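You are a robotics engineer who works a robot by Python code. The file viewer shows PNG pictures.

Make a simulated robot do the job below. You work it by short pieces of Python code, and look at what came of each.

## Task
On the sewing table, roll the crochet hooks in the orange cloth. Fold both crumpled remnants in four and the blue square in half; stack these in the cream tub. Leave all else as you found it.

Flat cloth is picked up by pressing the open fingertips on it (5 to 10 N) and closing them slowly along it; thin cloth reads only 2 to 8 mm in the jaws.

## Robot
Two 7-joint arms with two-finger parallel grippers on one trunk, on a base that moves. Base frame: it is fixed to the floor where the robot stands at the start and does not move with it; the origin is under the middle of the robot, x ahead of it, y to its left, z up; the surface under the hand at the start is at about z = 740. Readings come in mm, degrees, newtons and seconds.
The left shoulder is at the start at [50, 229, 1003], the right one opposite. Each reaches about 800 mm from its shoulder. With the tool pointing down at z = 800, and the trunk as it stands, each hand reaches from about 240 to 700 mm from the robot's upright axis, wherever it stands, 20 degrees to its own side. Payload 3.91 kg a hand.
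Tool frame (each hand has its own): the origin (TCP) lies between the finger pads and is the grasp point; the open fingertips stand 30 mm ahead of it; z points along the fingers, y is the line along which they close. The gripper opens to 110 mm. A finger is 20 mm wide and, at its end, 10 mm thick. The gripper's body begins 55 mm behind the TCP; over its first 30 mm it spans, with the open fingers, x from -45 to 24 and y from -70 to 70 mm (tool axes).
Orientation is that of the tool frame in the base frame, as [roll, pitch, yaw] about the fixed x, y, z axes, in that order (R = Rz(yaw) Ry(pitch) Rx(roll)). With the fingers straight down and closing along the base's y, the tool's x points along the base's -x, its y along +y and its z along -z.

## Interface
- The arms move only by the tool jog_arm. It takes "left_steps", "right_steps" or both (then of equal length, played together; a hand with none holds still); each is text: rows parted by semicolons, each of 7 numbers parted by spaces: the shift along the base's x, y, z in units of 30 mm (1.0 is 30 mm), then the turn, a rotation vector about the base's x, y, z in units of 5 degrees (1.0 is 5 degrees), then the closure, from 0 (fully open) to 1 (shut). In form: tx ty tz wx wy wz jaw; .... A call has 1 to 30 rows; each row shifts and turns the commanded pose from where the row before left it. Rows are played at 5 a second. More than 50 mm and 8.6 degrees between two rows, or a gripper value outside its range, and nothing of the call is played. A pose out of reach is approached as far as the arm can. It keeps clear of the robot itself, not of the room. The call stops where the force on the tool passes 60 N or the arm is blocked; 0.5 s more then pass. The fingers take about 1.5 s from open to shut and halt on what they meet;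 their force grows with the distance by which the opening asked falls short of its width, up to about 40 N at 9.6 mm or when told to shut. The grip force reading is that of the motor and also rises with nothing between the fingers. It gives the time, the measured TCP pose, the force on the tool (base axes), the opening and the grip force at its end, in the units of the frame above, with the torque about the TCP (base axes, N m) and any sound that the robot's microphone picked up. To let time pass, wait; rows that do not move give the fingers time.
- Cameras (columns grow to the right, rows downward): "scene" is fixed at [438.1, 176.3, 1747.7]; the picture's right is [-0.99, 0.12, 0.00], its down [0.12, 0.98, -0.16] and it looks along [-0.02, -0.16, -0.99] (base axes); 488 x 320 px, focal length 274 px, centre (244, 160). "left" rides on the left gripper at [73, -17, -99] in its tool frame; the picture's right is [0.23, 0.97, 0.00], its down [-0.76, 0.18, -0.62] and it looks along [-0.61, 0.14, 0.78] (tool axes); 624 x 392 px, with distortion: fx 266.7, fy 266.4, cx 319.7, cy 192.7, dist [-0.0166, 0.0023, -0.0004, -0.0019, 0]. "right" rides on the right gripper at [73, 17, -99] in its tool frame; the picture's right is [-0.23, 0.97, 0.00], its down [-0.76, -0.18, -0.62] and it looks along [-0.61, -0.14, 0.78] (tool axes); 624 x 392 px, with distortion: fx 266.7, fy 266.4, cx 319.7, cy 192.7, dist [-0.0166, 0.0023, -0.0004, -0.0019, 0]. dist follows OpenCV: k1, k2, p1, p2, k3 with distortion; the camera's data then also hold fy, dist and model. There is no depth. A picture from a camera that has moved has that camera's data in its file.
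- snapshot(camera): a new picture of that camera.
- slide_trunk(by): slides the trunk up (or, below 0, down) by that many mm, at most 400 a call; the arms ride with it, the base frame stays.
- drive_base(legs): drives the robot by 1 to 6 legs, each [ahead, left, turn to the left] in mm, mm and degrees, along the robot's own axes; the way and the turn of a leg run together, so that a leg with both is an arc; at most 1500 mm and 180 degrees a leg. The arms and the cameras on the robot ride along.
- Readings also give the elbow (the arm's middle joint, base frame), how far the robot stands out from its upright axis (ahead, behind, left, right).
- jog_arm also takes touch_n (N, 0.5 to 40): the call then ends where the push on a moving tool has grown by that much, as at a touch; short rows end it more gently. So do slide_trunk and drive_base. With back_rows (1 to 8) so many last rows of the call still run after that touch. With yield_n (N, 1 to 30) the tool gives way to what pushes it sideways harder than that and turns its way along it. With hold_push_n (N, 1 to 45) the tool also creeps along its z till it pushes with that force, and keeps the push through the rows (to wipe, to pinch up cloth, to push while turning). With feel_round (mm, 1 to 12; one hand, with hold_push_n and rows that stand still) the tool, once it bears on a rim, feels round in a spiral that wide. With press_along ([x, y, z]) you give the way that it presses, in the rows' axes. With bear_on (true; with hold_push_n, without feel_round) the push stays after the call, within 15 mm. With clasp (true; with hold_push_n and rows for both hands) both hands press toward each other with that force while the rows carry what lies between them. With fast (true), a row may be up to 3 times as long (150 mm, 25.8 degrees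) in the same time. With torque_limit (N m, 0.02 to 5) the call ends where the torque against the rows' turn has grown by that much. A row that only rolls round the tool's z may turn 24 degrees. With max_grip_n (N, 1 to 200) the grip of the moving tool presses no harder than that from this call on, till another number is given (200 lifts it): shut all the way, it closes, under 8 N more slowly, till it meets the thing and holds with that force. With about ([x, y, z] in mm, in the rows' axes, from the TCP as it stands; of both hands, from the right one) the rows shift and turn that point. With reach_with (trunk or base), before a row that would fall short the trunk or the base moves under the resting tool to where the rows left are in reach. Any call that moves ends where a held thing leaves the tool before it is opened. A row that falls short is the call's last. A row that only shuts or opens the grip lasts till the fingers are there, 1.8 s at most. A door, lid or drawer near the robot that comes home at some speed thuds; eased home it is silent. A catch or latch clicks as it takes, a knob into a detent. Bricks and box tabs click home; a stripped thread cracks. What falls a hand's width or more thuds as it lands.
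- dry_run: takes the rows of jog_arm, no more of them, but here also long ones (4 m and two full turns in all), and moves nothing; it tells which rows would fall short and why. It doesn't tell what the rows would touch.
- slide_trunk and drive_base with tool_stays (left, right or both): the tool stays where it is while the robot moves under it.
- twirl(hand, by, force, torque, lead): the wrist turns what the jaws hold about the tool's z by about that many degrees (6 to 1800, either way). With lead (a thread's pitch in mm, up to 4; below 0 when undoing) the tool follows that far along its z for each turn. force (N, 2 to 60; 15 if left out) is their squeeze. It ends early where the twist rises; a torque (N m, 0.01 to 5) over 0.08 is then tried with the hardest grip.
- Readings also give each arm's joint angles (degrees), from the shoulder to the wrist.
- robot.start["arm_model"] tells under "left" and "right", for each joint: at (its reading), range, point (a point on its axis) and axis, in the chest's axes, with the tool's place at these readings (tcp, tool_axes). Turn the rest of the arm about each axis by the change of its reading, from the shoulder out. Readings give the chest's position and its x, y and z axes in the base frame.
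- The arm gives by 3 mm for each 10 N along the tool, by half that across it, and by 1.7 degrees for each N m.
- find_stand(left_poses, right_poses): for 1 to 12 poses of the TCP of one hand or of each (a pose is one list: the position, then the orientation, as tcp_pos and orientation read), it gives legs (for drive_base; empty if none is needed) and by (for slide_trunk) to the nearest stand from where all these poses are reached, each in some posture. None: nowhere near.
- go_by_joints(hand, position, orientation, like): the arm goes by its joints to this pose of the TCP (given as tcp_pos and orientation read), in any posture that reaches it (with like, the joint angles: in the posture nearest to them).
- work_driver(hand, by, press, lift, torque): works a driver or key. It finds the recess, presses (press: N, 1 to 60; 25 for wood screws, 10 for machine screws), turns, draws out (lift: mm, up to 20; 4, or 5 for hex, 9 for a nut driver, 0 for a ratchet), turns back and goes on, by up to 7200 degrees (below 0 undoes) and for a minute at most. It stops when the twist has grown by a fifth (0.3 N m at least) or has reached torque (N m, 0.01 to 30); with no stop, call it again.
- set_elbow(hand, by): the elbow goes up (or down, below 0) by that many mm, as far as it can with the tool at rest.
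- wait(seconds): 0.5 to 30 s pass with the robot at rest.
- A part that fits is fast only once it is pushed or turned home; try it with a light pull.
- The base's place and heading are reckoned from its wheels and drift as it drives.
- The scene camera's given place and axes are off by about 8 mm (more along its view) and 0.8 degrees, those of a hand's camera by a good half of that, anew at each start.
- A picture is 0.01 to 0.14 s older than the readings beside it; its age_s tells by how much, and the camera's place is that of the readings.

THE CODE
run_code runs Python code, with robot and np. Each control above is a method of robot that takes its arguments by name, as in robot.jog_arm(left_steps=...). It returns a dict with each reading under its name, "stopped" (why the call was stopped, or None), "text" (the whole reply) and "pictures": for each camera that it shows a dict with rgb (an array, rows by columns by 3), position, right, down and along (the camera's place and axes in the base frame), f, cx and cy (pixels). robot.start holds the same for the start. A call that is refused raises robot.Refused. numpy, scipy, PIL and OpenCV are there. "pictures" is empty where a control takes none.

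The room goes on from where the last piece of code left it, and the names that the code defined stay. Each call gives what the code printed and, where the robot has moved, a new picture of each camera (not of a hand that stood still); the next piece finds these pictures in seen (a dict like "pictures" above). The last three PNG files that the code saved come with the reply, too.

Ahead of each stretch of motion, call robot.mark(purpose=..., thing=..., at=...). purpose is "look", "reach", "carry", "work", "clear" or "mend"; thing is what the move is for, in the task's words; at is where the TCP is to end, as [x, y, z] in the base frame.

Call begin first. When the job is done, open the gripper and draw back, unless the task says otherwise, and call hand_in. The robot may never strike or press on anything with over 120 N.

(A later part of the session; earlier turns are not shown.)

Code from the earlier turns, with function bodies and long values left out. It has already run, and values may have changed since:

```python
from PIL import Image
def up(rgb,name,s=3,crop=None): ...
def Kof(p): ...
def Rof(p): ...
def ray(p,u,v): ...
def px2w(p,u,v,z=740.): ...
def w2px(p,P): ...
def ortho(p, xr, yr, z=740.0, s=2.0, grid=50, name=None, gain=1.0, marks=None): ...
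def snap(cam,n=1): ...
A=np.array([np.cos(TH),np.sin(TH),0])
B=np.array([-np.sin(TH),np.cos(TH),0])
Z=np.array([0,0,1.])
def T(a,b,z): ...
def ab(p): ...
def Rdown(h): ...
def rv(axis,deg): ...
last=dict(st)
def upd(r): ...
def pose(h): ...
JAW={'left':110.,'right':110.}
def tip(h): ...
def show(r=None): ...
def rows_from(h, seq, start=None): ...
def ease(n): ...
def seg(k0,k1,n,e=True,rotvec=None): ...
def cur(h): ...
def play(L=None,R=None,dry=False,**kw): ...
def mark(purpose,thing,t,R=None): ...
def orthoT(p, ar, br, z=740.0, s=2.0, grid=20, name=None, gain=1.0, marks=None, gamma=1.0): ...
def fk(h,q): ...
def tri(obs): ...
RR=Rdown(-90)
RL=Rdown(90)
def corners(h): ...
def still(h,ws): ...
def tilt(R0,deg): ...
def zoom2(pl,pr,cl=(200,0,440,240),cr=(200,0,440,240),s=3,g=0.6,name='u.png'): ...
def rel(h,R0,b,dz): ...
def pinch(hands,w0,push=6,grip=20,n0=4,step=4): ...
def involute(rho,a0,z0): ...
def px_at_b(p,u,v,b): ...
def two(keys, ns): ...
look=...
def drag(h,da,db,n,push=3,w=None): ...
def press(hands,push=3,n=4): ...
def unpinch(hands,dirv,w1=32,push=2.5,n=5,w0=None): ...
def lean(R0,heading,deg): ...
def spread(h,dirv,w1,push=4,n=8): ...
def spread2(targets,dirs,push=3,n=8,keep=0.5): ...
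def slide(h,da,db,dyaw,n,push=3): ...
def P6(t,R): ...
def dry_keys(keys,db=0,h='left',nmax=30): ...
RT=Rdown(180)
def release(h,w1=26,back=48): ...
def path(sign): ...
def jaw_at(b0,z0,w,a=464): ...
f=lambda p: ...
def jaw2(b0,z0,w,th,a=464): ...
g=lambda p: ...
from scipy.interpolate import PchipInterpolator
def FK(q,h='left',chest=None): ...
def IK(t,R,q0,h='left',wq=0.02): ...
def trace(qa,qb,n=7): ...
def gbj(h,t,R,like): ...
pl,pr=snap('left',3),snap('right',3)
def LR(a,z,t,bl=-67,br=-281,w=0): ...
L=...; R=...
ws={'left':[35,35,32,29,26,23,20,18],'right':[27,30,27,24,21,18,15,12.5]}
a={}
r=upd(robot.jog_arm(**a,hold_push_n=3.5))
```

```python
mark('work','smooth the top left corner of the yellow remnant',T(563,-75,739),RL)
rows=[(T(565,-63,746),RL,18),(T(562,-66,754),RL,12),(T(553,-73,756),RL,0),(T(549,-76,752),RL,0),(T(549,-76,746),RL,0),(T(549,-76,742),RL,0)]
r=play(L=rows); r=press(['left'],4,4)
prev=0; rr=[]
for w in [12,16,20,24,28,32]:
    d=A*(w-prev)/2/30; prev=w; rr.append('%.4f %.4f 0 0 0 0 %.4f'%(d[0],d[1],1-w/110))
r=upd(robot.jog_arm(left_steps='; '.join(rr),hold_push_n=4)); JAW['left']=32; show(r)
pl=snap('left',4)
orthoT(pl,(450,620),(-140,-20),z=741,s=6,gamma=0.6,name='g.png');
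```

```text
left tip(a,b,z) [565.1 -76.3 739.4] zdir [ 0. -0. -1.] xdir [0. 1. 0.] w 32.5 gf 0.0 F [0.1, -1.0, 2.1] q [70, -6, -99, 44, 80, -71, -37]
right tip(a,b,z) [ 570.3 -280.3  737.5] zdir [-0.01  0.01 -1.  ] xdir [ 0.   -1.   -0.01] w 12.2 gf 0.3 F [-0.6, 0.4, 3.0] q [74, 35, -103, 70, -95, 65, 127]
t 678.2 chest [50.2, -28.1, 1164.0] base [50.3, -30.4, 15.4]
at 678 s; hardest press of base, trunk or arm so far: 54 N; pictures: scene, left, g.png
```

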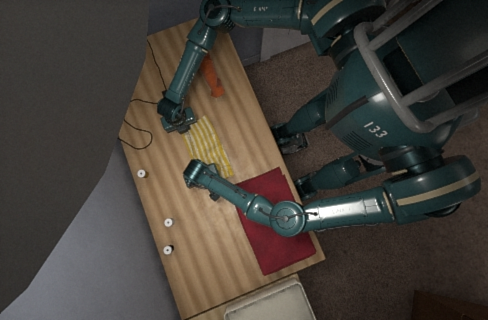

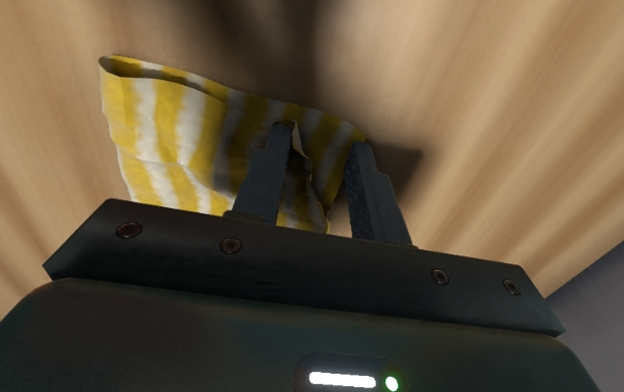

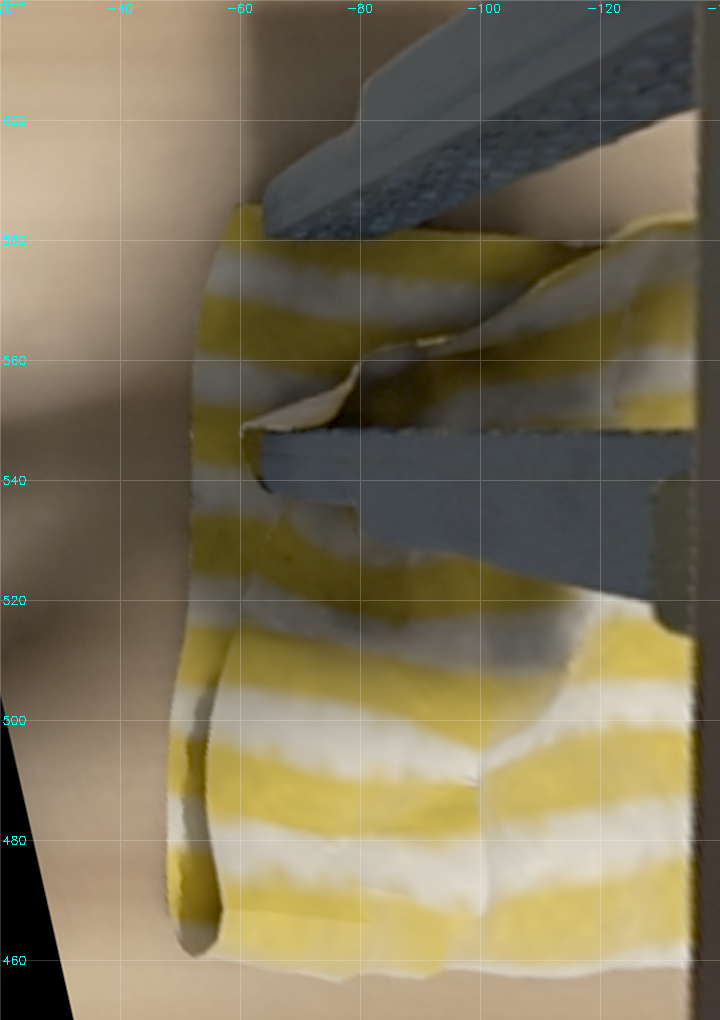

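```python
mark('mend','top left corner of the yellow remnant',T(560,-72,742),RL)
rows=[(T(565,-76,748),RL,32),(T(563,-77,762),RL,40),(T(556,-80,778),RL,56),(T(552,-82,786),RL,64)]
r=play(L=rows); show(r)
pl=snap('left',6); PL1=pl
orthoT(pl,(440,620),(-200,-20),z=742,s=6,gamma=0.65,name='g.png')
Image.fromarray((255*(pl['rgb'][70:240,170:410]/255.)**0.6).astype(np.uint8)).resize((1440,1020),Image.LANCZOS).save('w1.png')
```

```text
left tip(a,b,z) [552.4 -81.2 785. ] zdir [ 0.01  0.   -1.  ] xdir [-0.01  1.    0.  ] w 64.1 gf 0.0 F [0.4, -0.4, 0.1] q [75, -2, -97, 56, 80, -76, -30]
right tip(a,b,z) [ 570.3 -280.2  737.5] zdir [-0.01  0.01 -1.  ] xdir [ 0.   -1.   -0.01] w 12.2 gf 0.5 F [-1.0, 0.3, 3.4] q [74, 35, -103, 70, -95, 65, 127]
t 679.4 chest [50.3, -28.0, 1163.9] base [50.3, -30.4, 15.4]
at 679 s; hardest press of base, trunk or arm so far: 54 N; pictures: scene, left, g.png, w1.png
```

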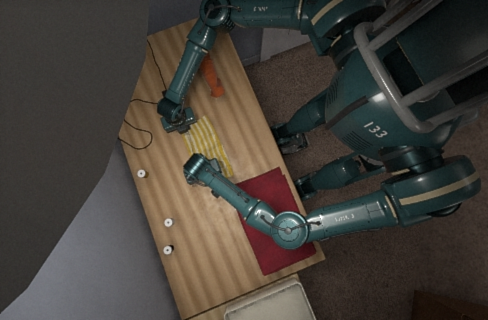

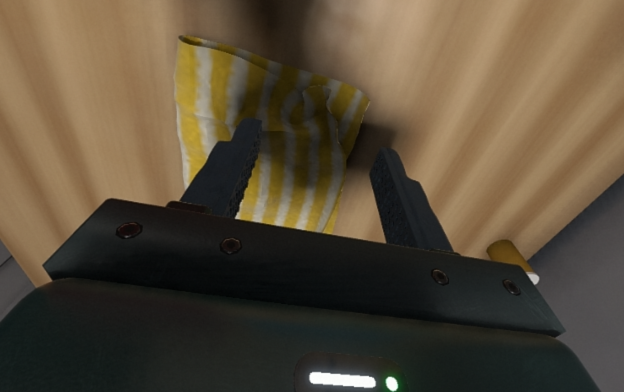

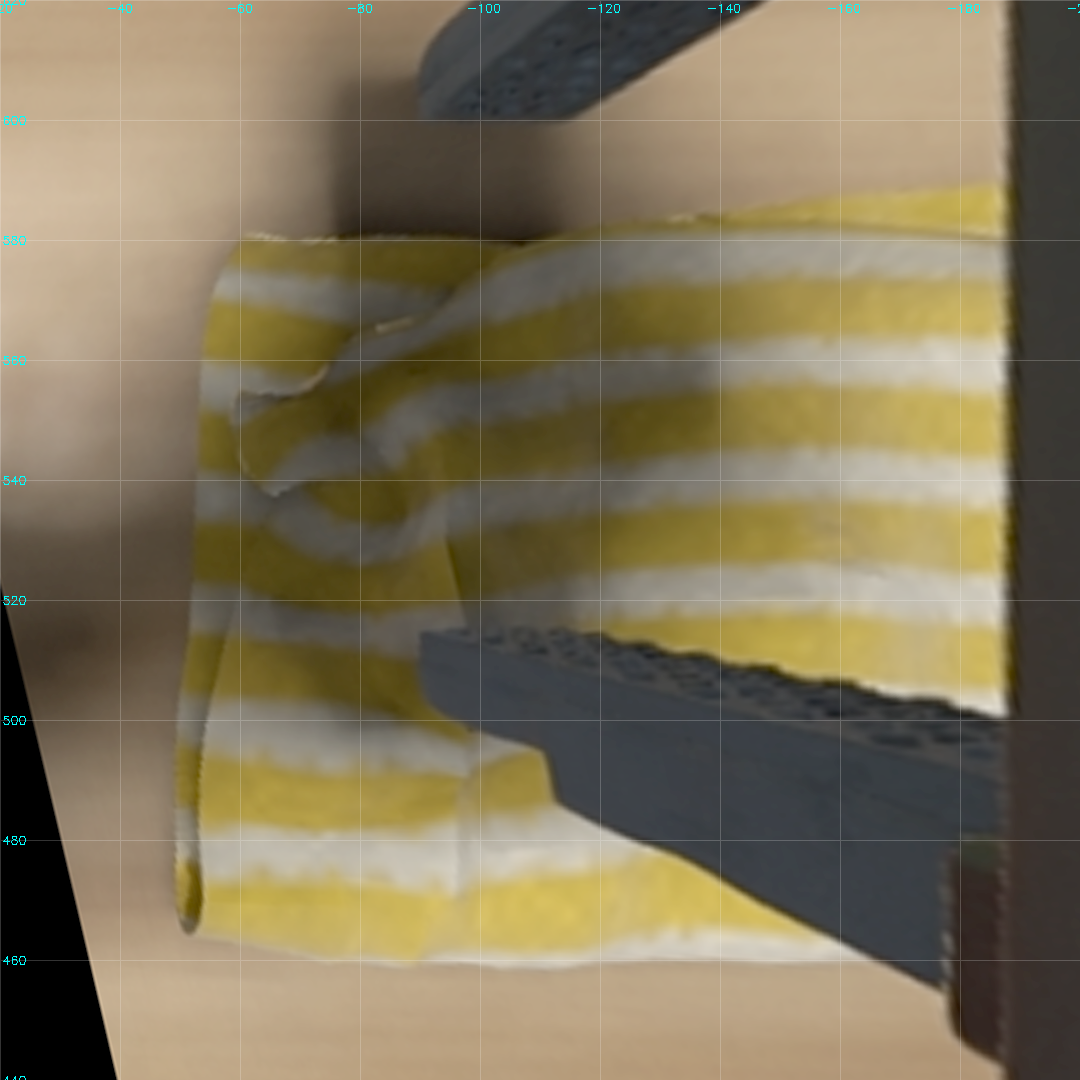

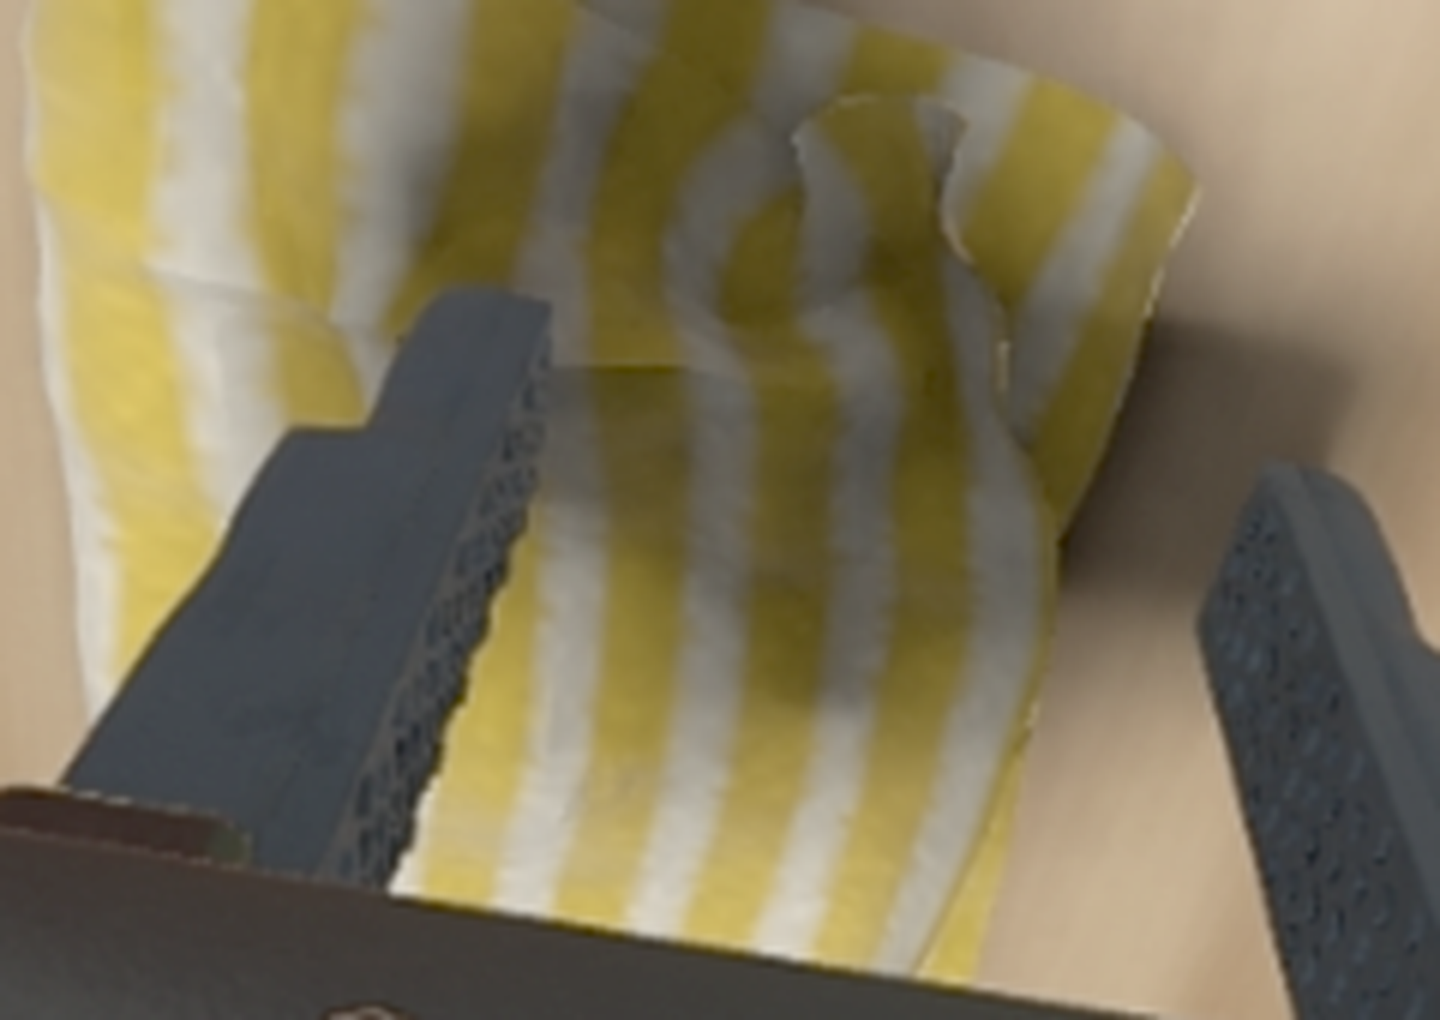

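```python
k1=(T(522,-70,768),RL,0); k2=(T(520,-69,742),RL,0)
r=play(L=seg(cur('left'),k1,6)+seg(k1,k2,4)); r=press(['left'],4.5,4)
prev=0; rr=[]
for w in [12,17,22,27,32,37,42,47,52,56,60]:
    d=A*(w-prev)/2/30+B*(w-prev)*0.02/30; prev=w; rr.append('%.4f %.4f 0 0 0 0 %.4f'%(d[0],d[1],1-w/110))
r=upd(robot.jog_arm(left_steps='; '.join(rr),hold_push_n=4.5)); JAW['left']=60; show(r)
pl=snap('left',4)
orthoT(pl,(450,620),(-140,-20),z=741,s=6,gamma=0.6,name='g.png');
```

```text
left tip(a,b,z) [549.7 -68.3 739.1] zdir [-0. -0. -1.] xdir [-0.  1. -0.] w 59.7 gf 0.0 F [-0.8, -0.7, 3.2] q [70, -2, -99, 52, 79, -72, -33]
right tip(a,b,z) [ 570.3 -280.3  737.5] zdir [-0.01  0.01 -1.  ] xdir [ 0.   -1.   -0.01] w 12.2 gf 0.6 F [-0.6, 0.5, 3.1] q [74, 35, -103, 70, -95, 65, 127]
t 685.6 chest [50.1, -28.4, 1163.3] base [50.3, -30.4, 15.4]
at 686 s; hardest press of base, trunk or arm so far: 54 N; pictures: scene, left, g.png
```

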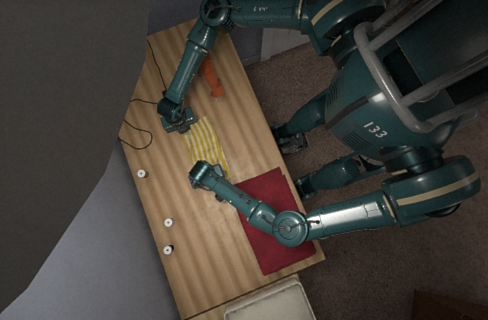

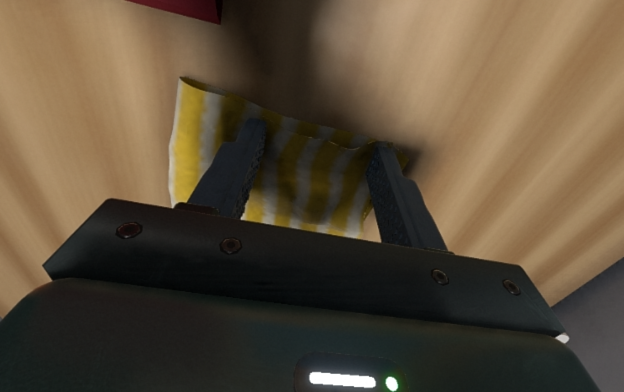

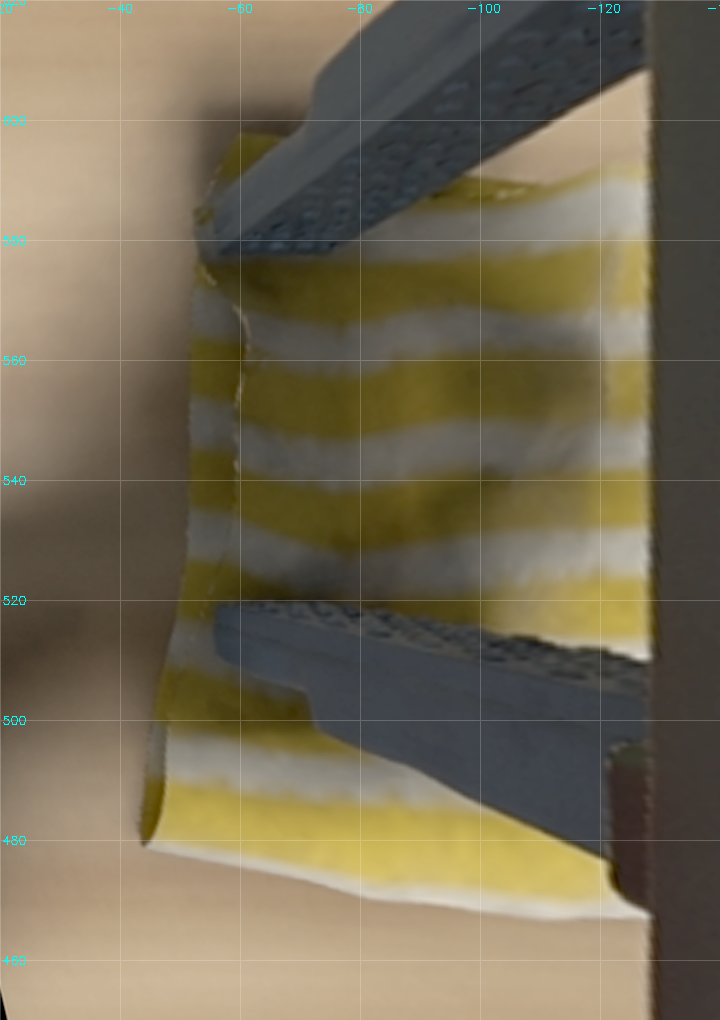

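```python
mark('reach','middle of the halved yellow remnant',T(530,-172,739),RT)
l0,r0=cur('left'),cur('right')
L,R=two([((l0[0]+22*Z,RL,60),(r0[0]+22*Z,RR,14)),((T(525,-90,805),Rdown(112),70),(T(535,-335,815),RR,70))],[(3,False),(5,True)])
r=play(L=L,R=R)
r=upd(robot.slide_trunk(by=-130,tool_stays='both')); print(r.get('stopped'))
Rm=Rdown(181)
rows=seg(cur('left'),(T(512,-170,830),Rm,70),13)
d=play(L=rows,dry=True)
if 'every row' in d['text']:
    r=play(L=rows); show(r); print('elbows',[np.round(ab(np.array(last[h+'_elbow']))) for h in ('left','right')])
    pl,pr=snap('left',4),snap('right',4); PM=pl
    orthoT(pl,(440,630),(-330,-20),z=743,s=5,gamma=0.7,name='g.png')
    orthoT(pr,(440,630),(-340,-200),z=738,s=5,gamma=0.7,name='w1.png')
```

```text
None
every row is in reach
left tip(a,b,z) [ 512.3 -170.   829.1] zdir [ 0.   -0.01 -1.  ] xdir [-1.   -0.02 -0.  ] w 68.7 gf 0.0 F [0.3, -0.5, 0.2] q [90, -12, -86, 58, 88, -93, 71]
right tip(a,b,z) [ 535.2 -334.9  812.5] zdir [ 0.   -0.01 -1.  ] xdir [-0.   -1.    0.01] w 69.6 gf 0.0 F [0.3, 0.0, -1.1] q [96, 54, -98, 94, -87, 86, 129]
t 693.2 chest [50.8, -28.3, 1033.8] base [50.3, -30.4, 15.4]
elbows [array([ 390.,  105., 1033.]), array([ 291., -508., 1051.])]
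at 693 s; hardest press of base, trunk or arm so far: 54 N; pictures: scene, right, left, g.png, w1.png
```

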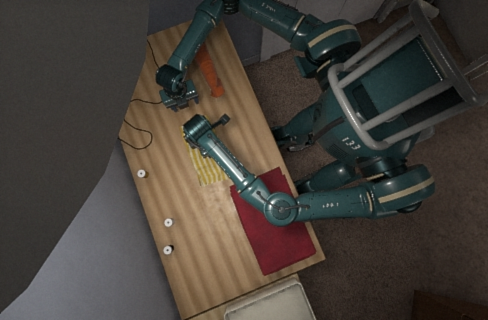

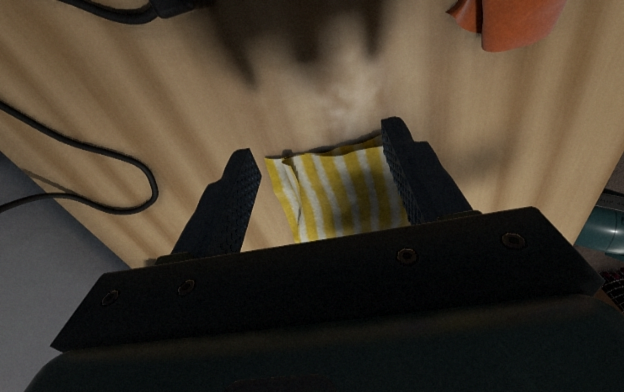

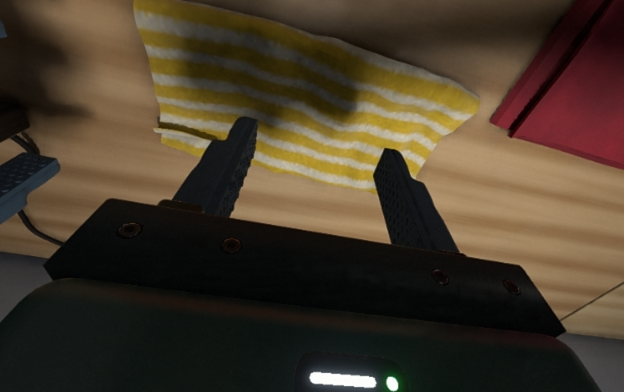

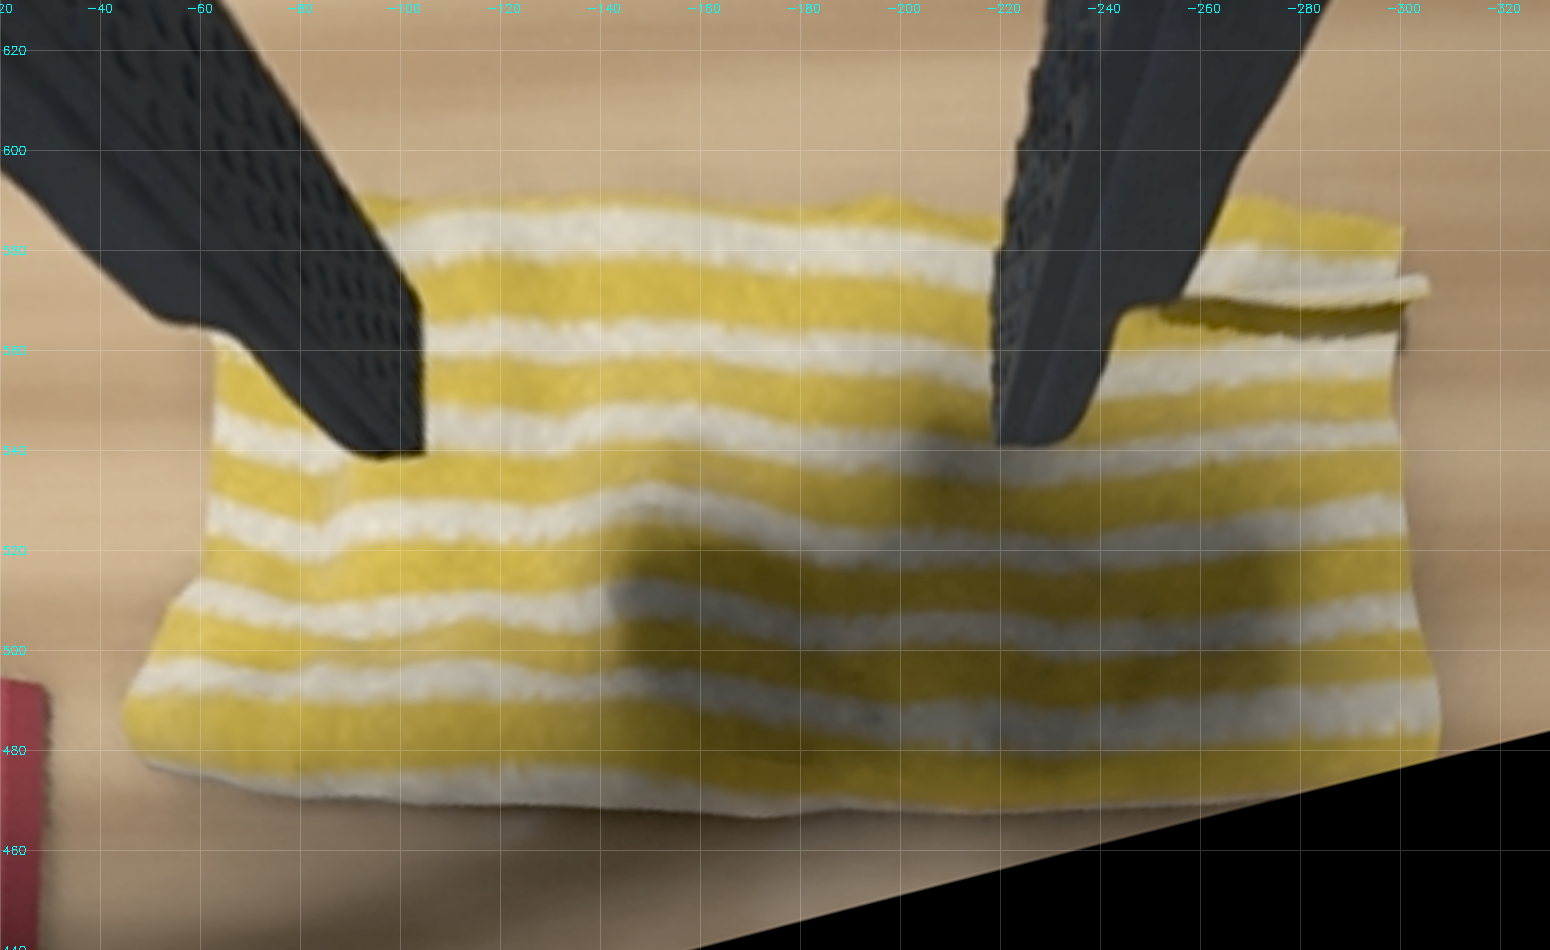

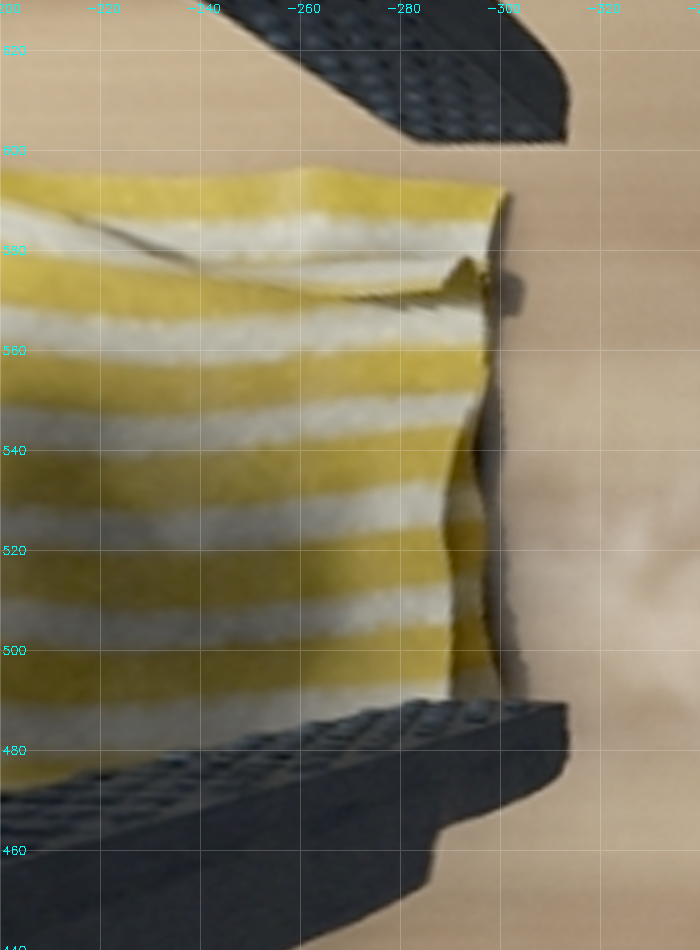

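```python
Rm=Rdown(180)
k1=(T(531,-174,778),Rm,70); k2=(T(532,-174,742.5),Rm,70)
Ll=seg(cur('left'),k1,4,e=False)+seg(k1,k2,4)
Rr=seg(cur('right'),(T(520,-372,825),RR,70),8)
d=play(L=Ll,R=Rr,dry=True)
if 'every row' in d['text']:
    r=play(L=Ll,R=Rr)
    r=pinch(['left'],70,push=10,grip=25,step=5)
    pl,pr,ps=snap('left',4),snap('right',3),snap('scene',5)
    orthoT(pl,(440,630),(-330,-20),z=742,s=5,gamma=0.65,name='g.png')
    orthoT(pr,(440,630),(-340,-200),z=737,s=5,gamma=0.7,name='w1.png')
```

```text
every row is in reach
pressed {'left': 9.8} {'left': array([ 531.7, -174.4,  739.3])}
left tip(a,b,z) [ 532.5 -173.8  739.2] zdir [ 0. -0. -1.] xdir [-1. -0. -0.] w 2.9 gf 21.9 F [-0.9, 0.7, 10.0] q [81, -16, -92, 46, 83, -85, 63]
right tip(a,b,z) [ 519.2 -372.1  825.7] zdir [ 0.   -0.01 -1.  ] xdir [-0.   -1.    0.01] w 69.6 gf 0.1 F [0.0, 0.5, -1.0] q [97, 60, -97, 96, -87, 88, 125]
t 702.0 chest [50.0, -28.2, 1034.0] base [50.3, -30.4, 15.4]
at 702 s; hardest press of base, trunk or arm so far: 54 N; pictures: scene, right, left, g.png, w1.png
```

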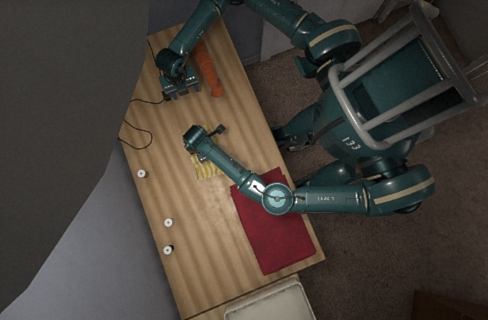

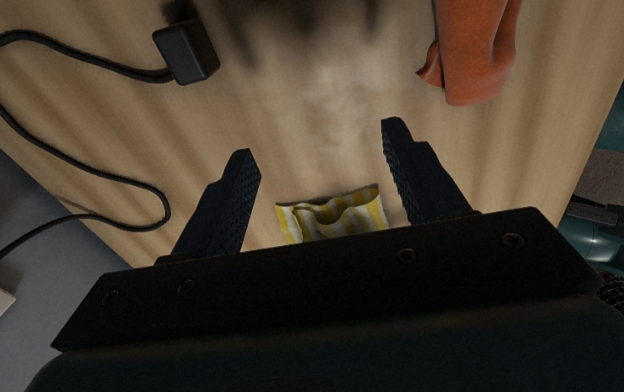

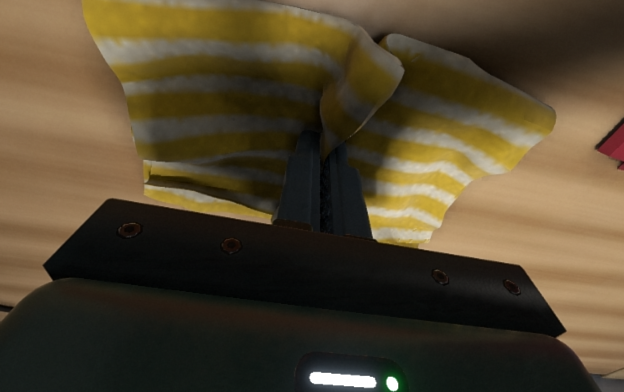

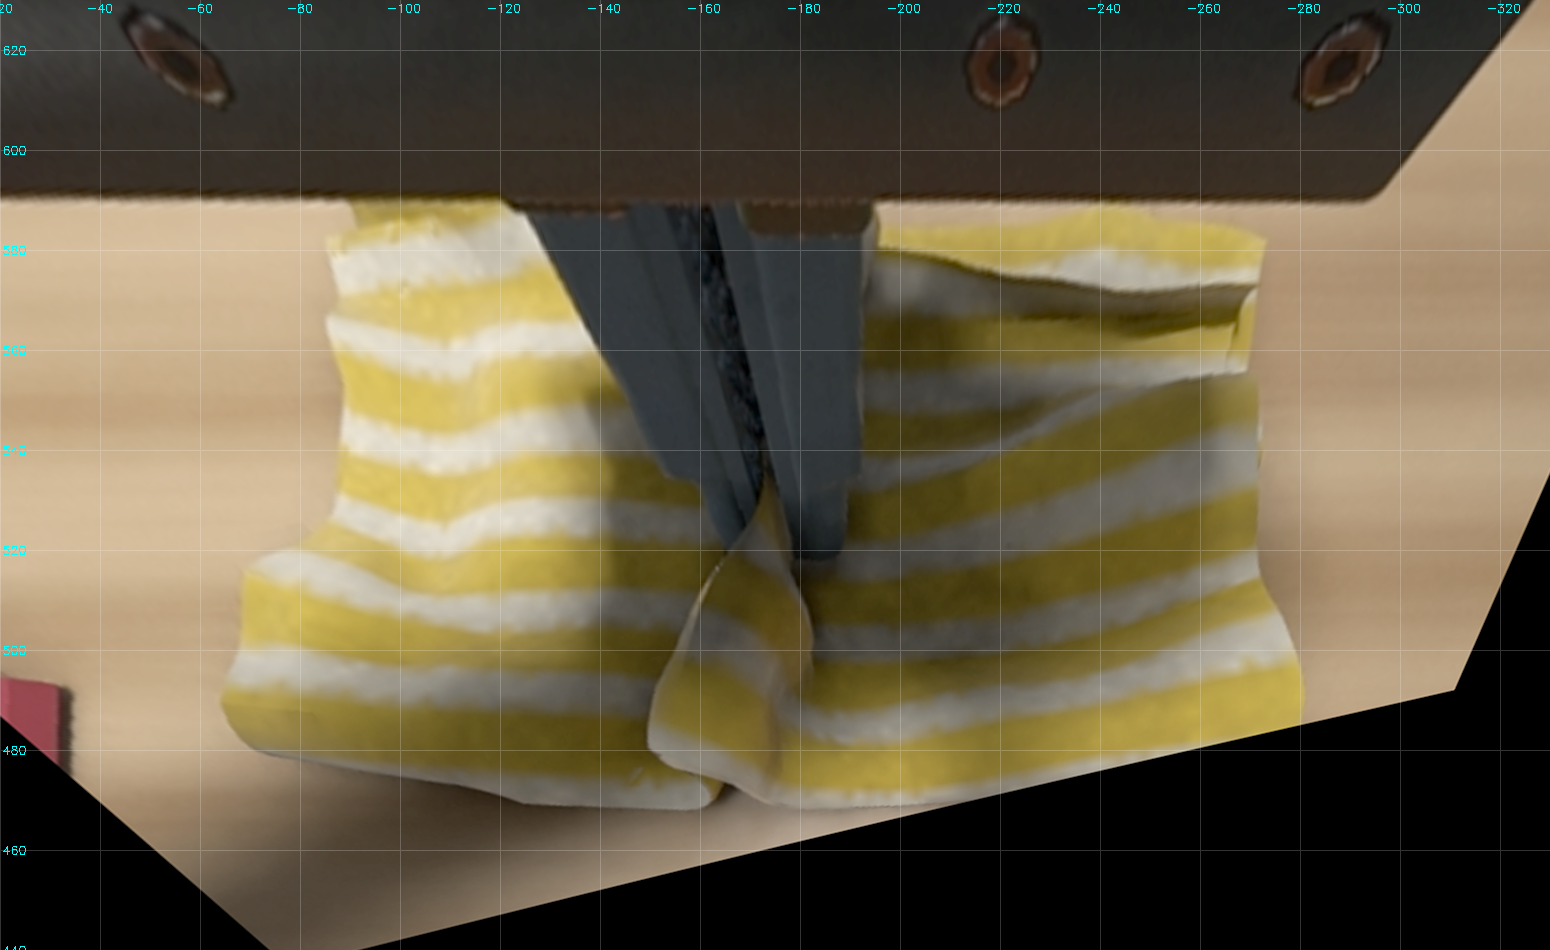

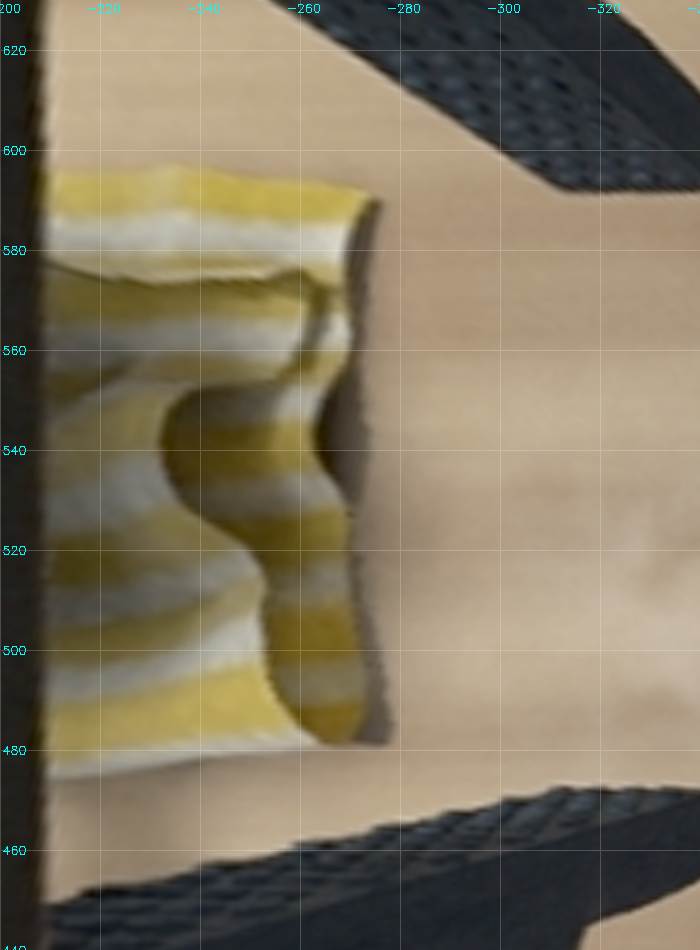

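```python
k1=(T(528,-172,825),RT,0); k2=(T(512,-110,900),RT,0)
mark('work','fold the yellow remnant in four',k2[0],RT)
rows=seg(cur('left'),k1,6,e=False)+seg(k1,k2,6)
d=play(L=rows,dry=True)
if 'every row' in d['text']:
    r=play(L=rows); show(r)
    pl=snap('left',4); ps=snap('scene',4)
    Image.fromarray((255*(pl['rgb'][0:260,150:500]/255.)**0.6).astype(np.uint8)).resize((1400,1040),Image.LANCZOS).save('w1.png')
    orthoT(ps,(400,640),(-240,0),z=850,s=3.5,name='s.png',gamma=0.8)
```

```text
every row is in reach
left tip(a,b,z) [ 511.3 -109.6  895.4] zdir [-0.01  0.   -1.  ] xdir [-1.   -0.    0.01] w 2.9 gf 20.9 F [0.4, -0.6, -0.3] q [94, -1, -81, 70, 91, -101, 71]
right tip(a,b,z) [ 519.6 -372.5  825.1] zdir [ 0.   -0.01 -1.  ] xdir [-0.   -1.    0.01] w 69.6 gf 0.1 F [0.2, 0.5, -0.6] q [97, 60, -98, 96, -87, 88, 125]
t 704.9 chest [50.8, -28.4, 1033.7] base [50.3, -30.4, 15.4]
at 706 s; hardest press of base, trunk or arm so far: 54 N; pictures: scene, left, w1.png, s.png
```

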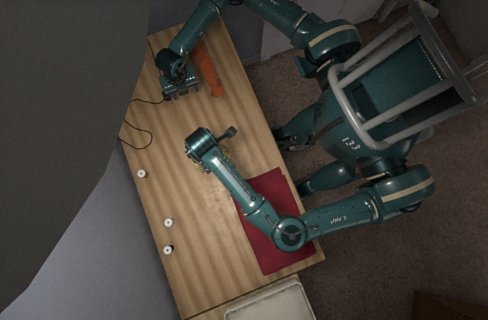

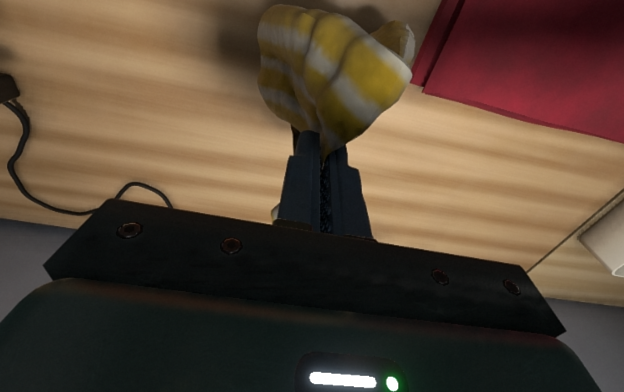

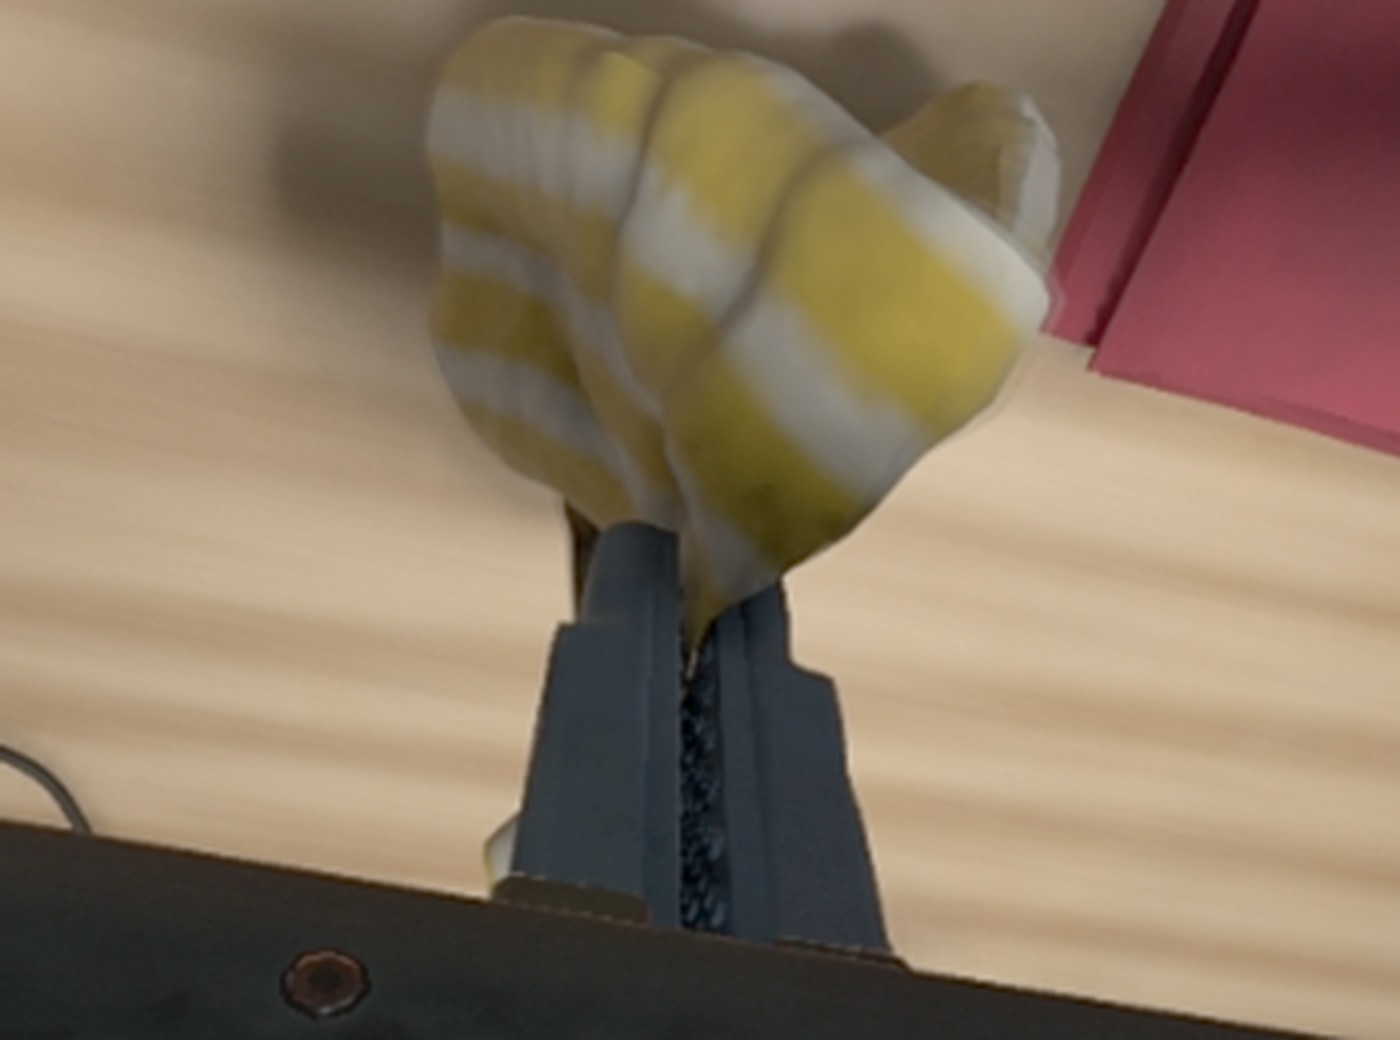

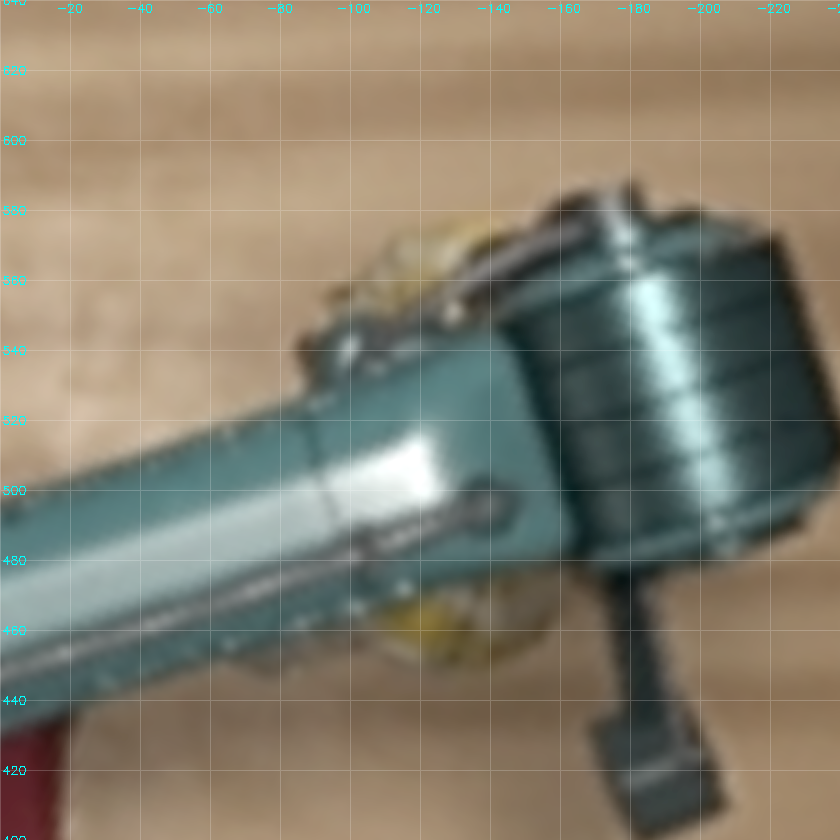

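```python
S=[0,0.36,0.72,1.0]
P=PchipInterpolator(S,np.array([ab(tip('left')),[508,230,938],[511,540,932],[513,636,872]]))
LN=PchipInterpolator(S,[0,0,12,34])
n=26; ss=np.arange(1,n+1)/n; ss=0.5*ss+0.5*(ss*ss*(3-2*ss))
rows=[(T(*P(s)),lean(RT,90,float(LN(s))),0) for s in ss]
d=play(L=rows,dry=True)
if 'every row' in d['text']:
    mark('carry','folded yellow remnant',T(513,518,775),lean(RT,90,40))
    r=play(L=rows); show(r); print('elbow',np.round(ab(np.array(last['left_elbow'])),1))
    robot.wait(seconds=0.5)
    pl=snap('left',4); PU1=pl
    Image.fromarray((255*(pl['rgb']/255.)**0.6).astype(np.uint8)).resize((1248,784),Image.LANCZOS).save('w1.png')
    orthoT(pl,(400,680),(440,760),z=755,s=3,name='g.png',gamma=0.7)
```

```text
every row is in reach
left tip(a,b,z) [513.6 634.7 871.3] zdir [ 0.    0.56 -0.83] xdir [-1.  0. -0.] w 2.9 gf 21.6 F [-0.7, -1.3, -0.7] q [96, 70, -95, 66, 58, -89, -4]
right tip(a,b,z) [ 519.6 -372.4  825.2] zdir [ 0.   -0.01 -1.  ] xdir [-0.   -1.    0.01] w 69.6 gf 0.1 F [0.4, 0.1, -0.8] q [97, 60, -98, 96, -87, 89, 125]
t 711.2 chest [50.7, -28.3, 1033.2] base [50.3, -30.4, 15.4]
elbow [ 215.4  473.  1045. ]
at 712 s; hardest press of base, trunk or arm so far: 54 N; pictures: scene, left, w1.png, g.png
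```

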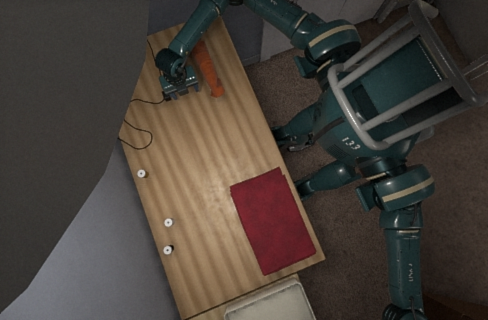

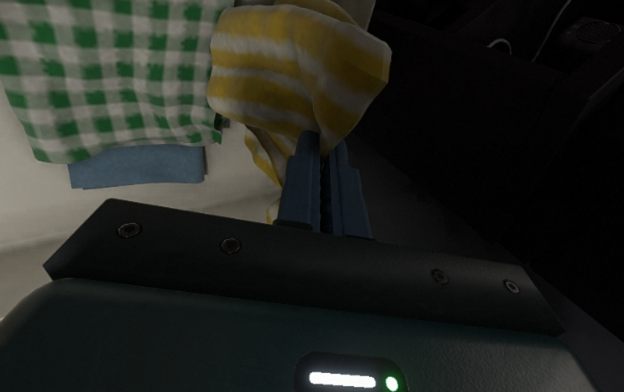

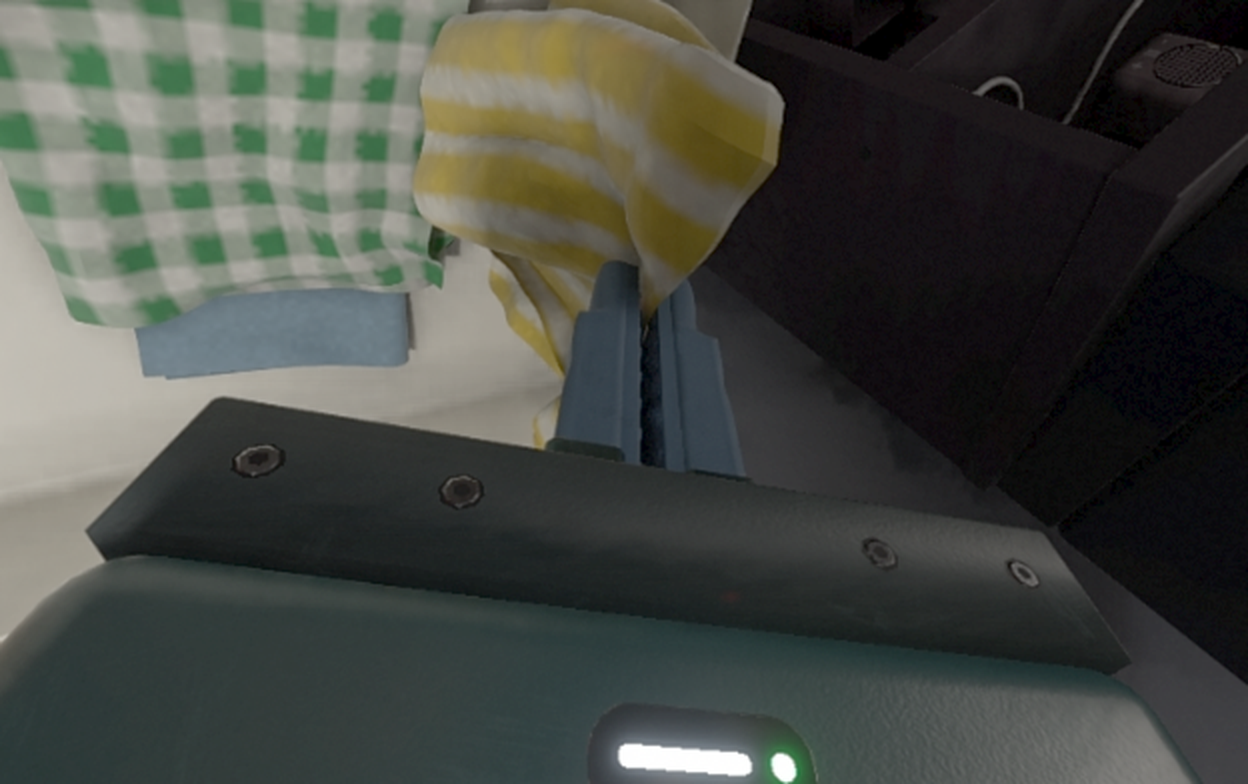

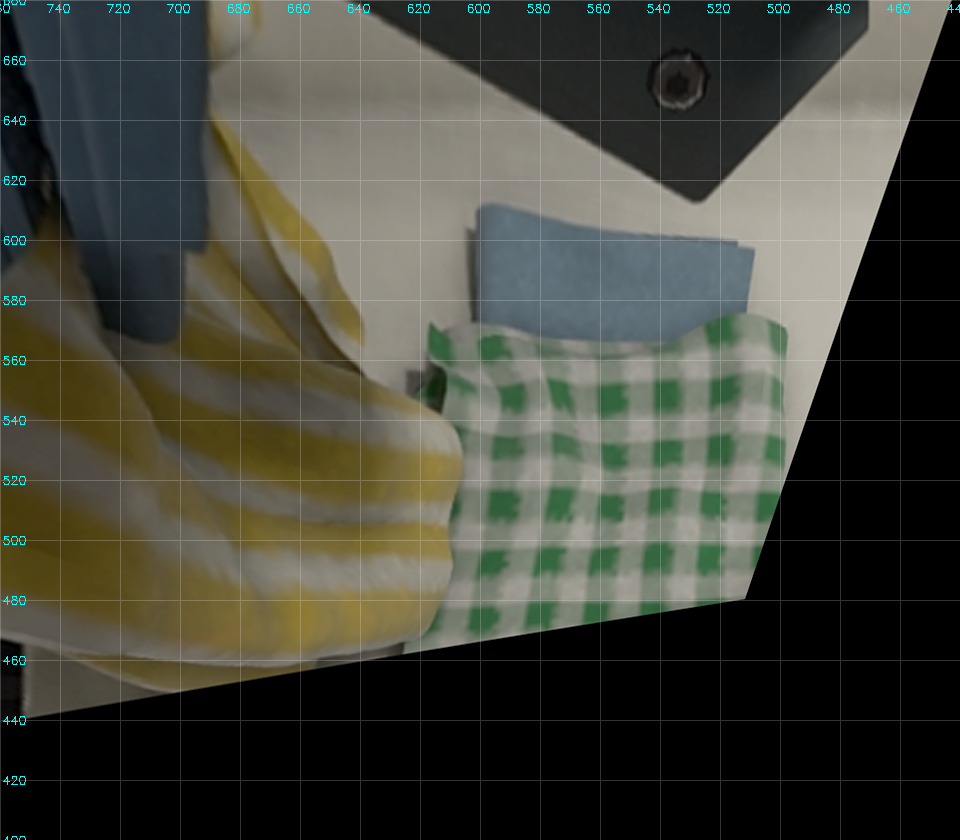

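```python
K=[((T(513,655,860),lean(RT,90,55),0),5),((T(513,648,844),lean(RT,90,56),0),2),((T(513,622,835),lean(RT,90,56),0),3),((T(513,585,828),lean(RT,90,55),0),5)]
txt=dry_keys(K); print(txt)
if 'every row' in txt:
    rows=[];k=cur('left')
    for k1,n in K: rows+=seg(k,k1,n,e=False); k=k1
    r=play(L=rows); show(r); print('elbow',np.round(ab(np.array(last['left_elbow'])),1))
    pl=snap('left',6); PU2=pl
    Image.fromarray((255*np.clip(pl['rgb'][0:260,120:450]/150.,0,1)**0.6).astype(np.uint8)).resize((1320,1040),Image.LANCZOS).save('w1.png')
    orthoT(pl,(430,660),(480,740),z=757,s=3.8,name='g.png',gamma=0.55)
```

```text
every row is in reach
left tip(a,b,z) [512.3 585.2 828.7] zdir [ 0.    0.82 -0.57] xdir [-1. -0. -0.] w 2.9 gf 21.7 F [-1.2, -1.5, -1.5] q [89, 67, -103, 84, 39, -95, 21]
right tip(a,b,z) [ 519.6 -372.4  825.2] zdir [ 0.   -0.01 -1.  ] xdir [-0.   -1.    0.01] w 69.6 gf 0.0 F [0.2, 0.6, -0.8] q [97, 60, -98, 96, -87, 89, 125]
t 715.3 chest [50.8, -28.3, 1032.9] base [50.3, -30.4, 15.4]
elbow [ 227.3  467.5 1025.9]
at 715 s; hardest press of base, trunk or arm so far: 54 N; pictures: scene, left, w1.png, g.png
```

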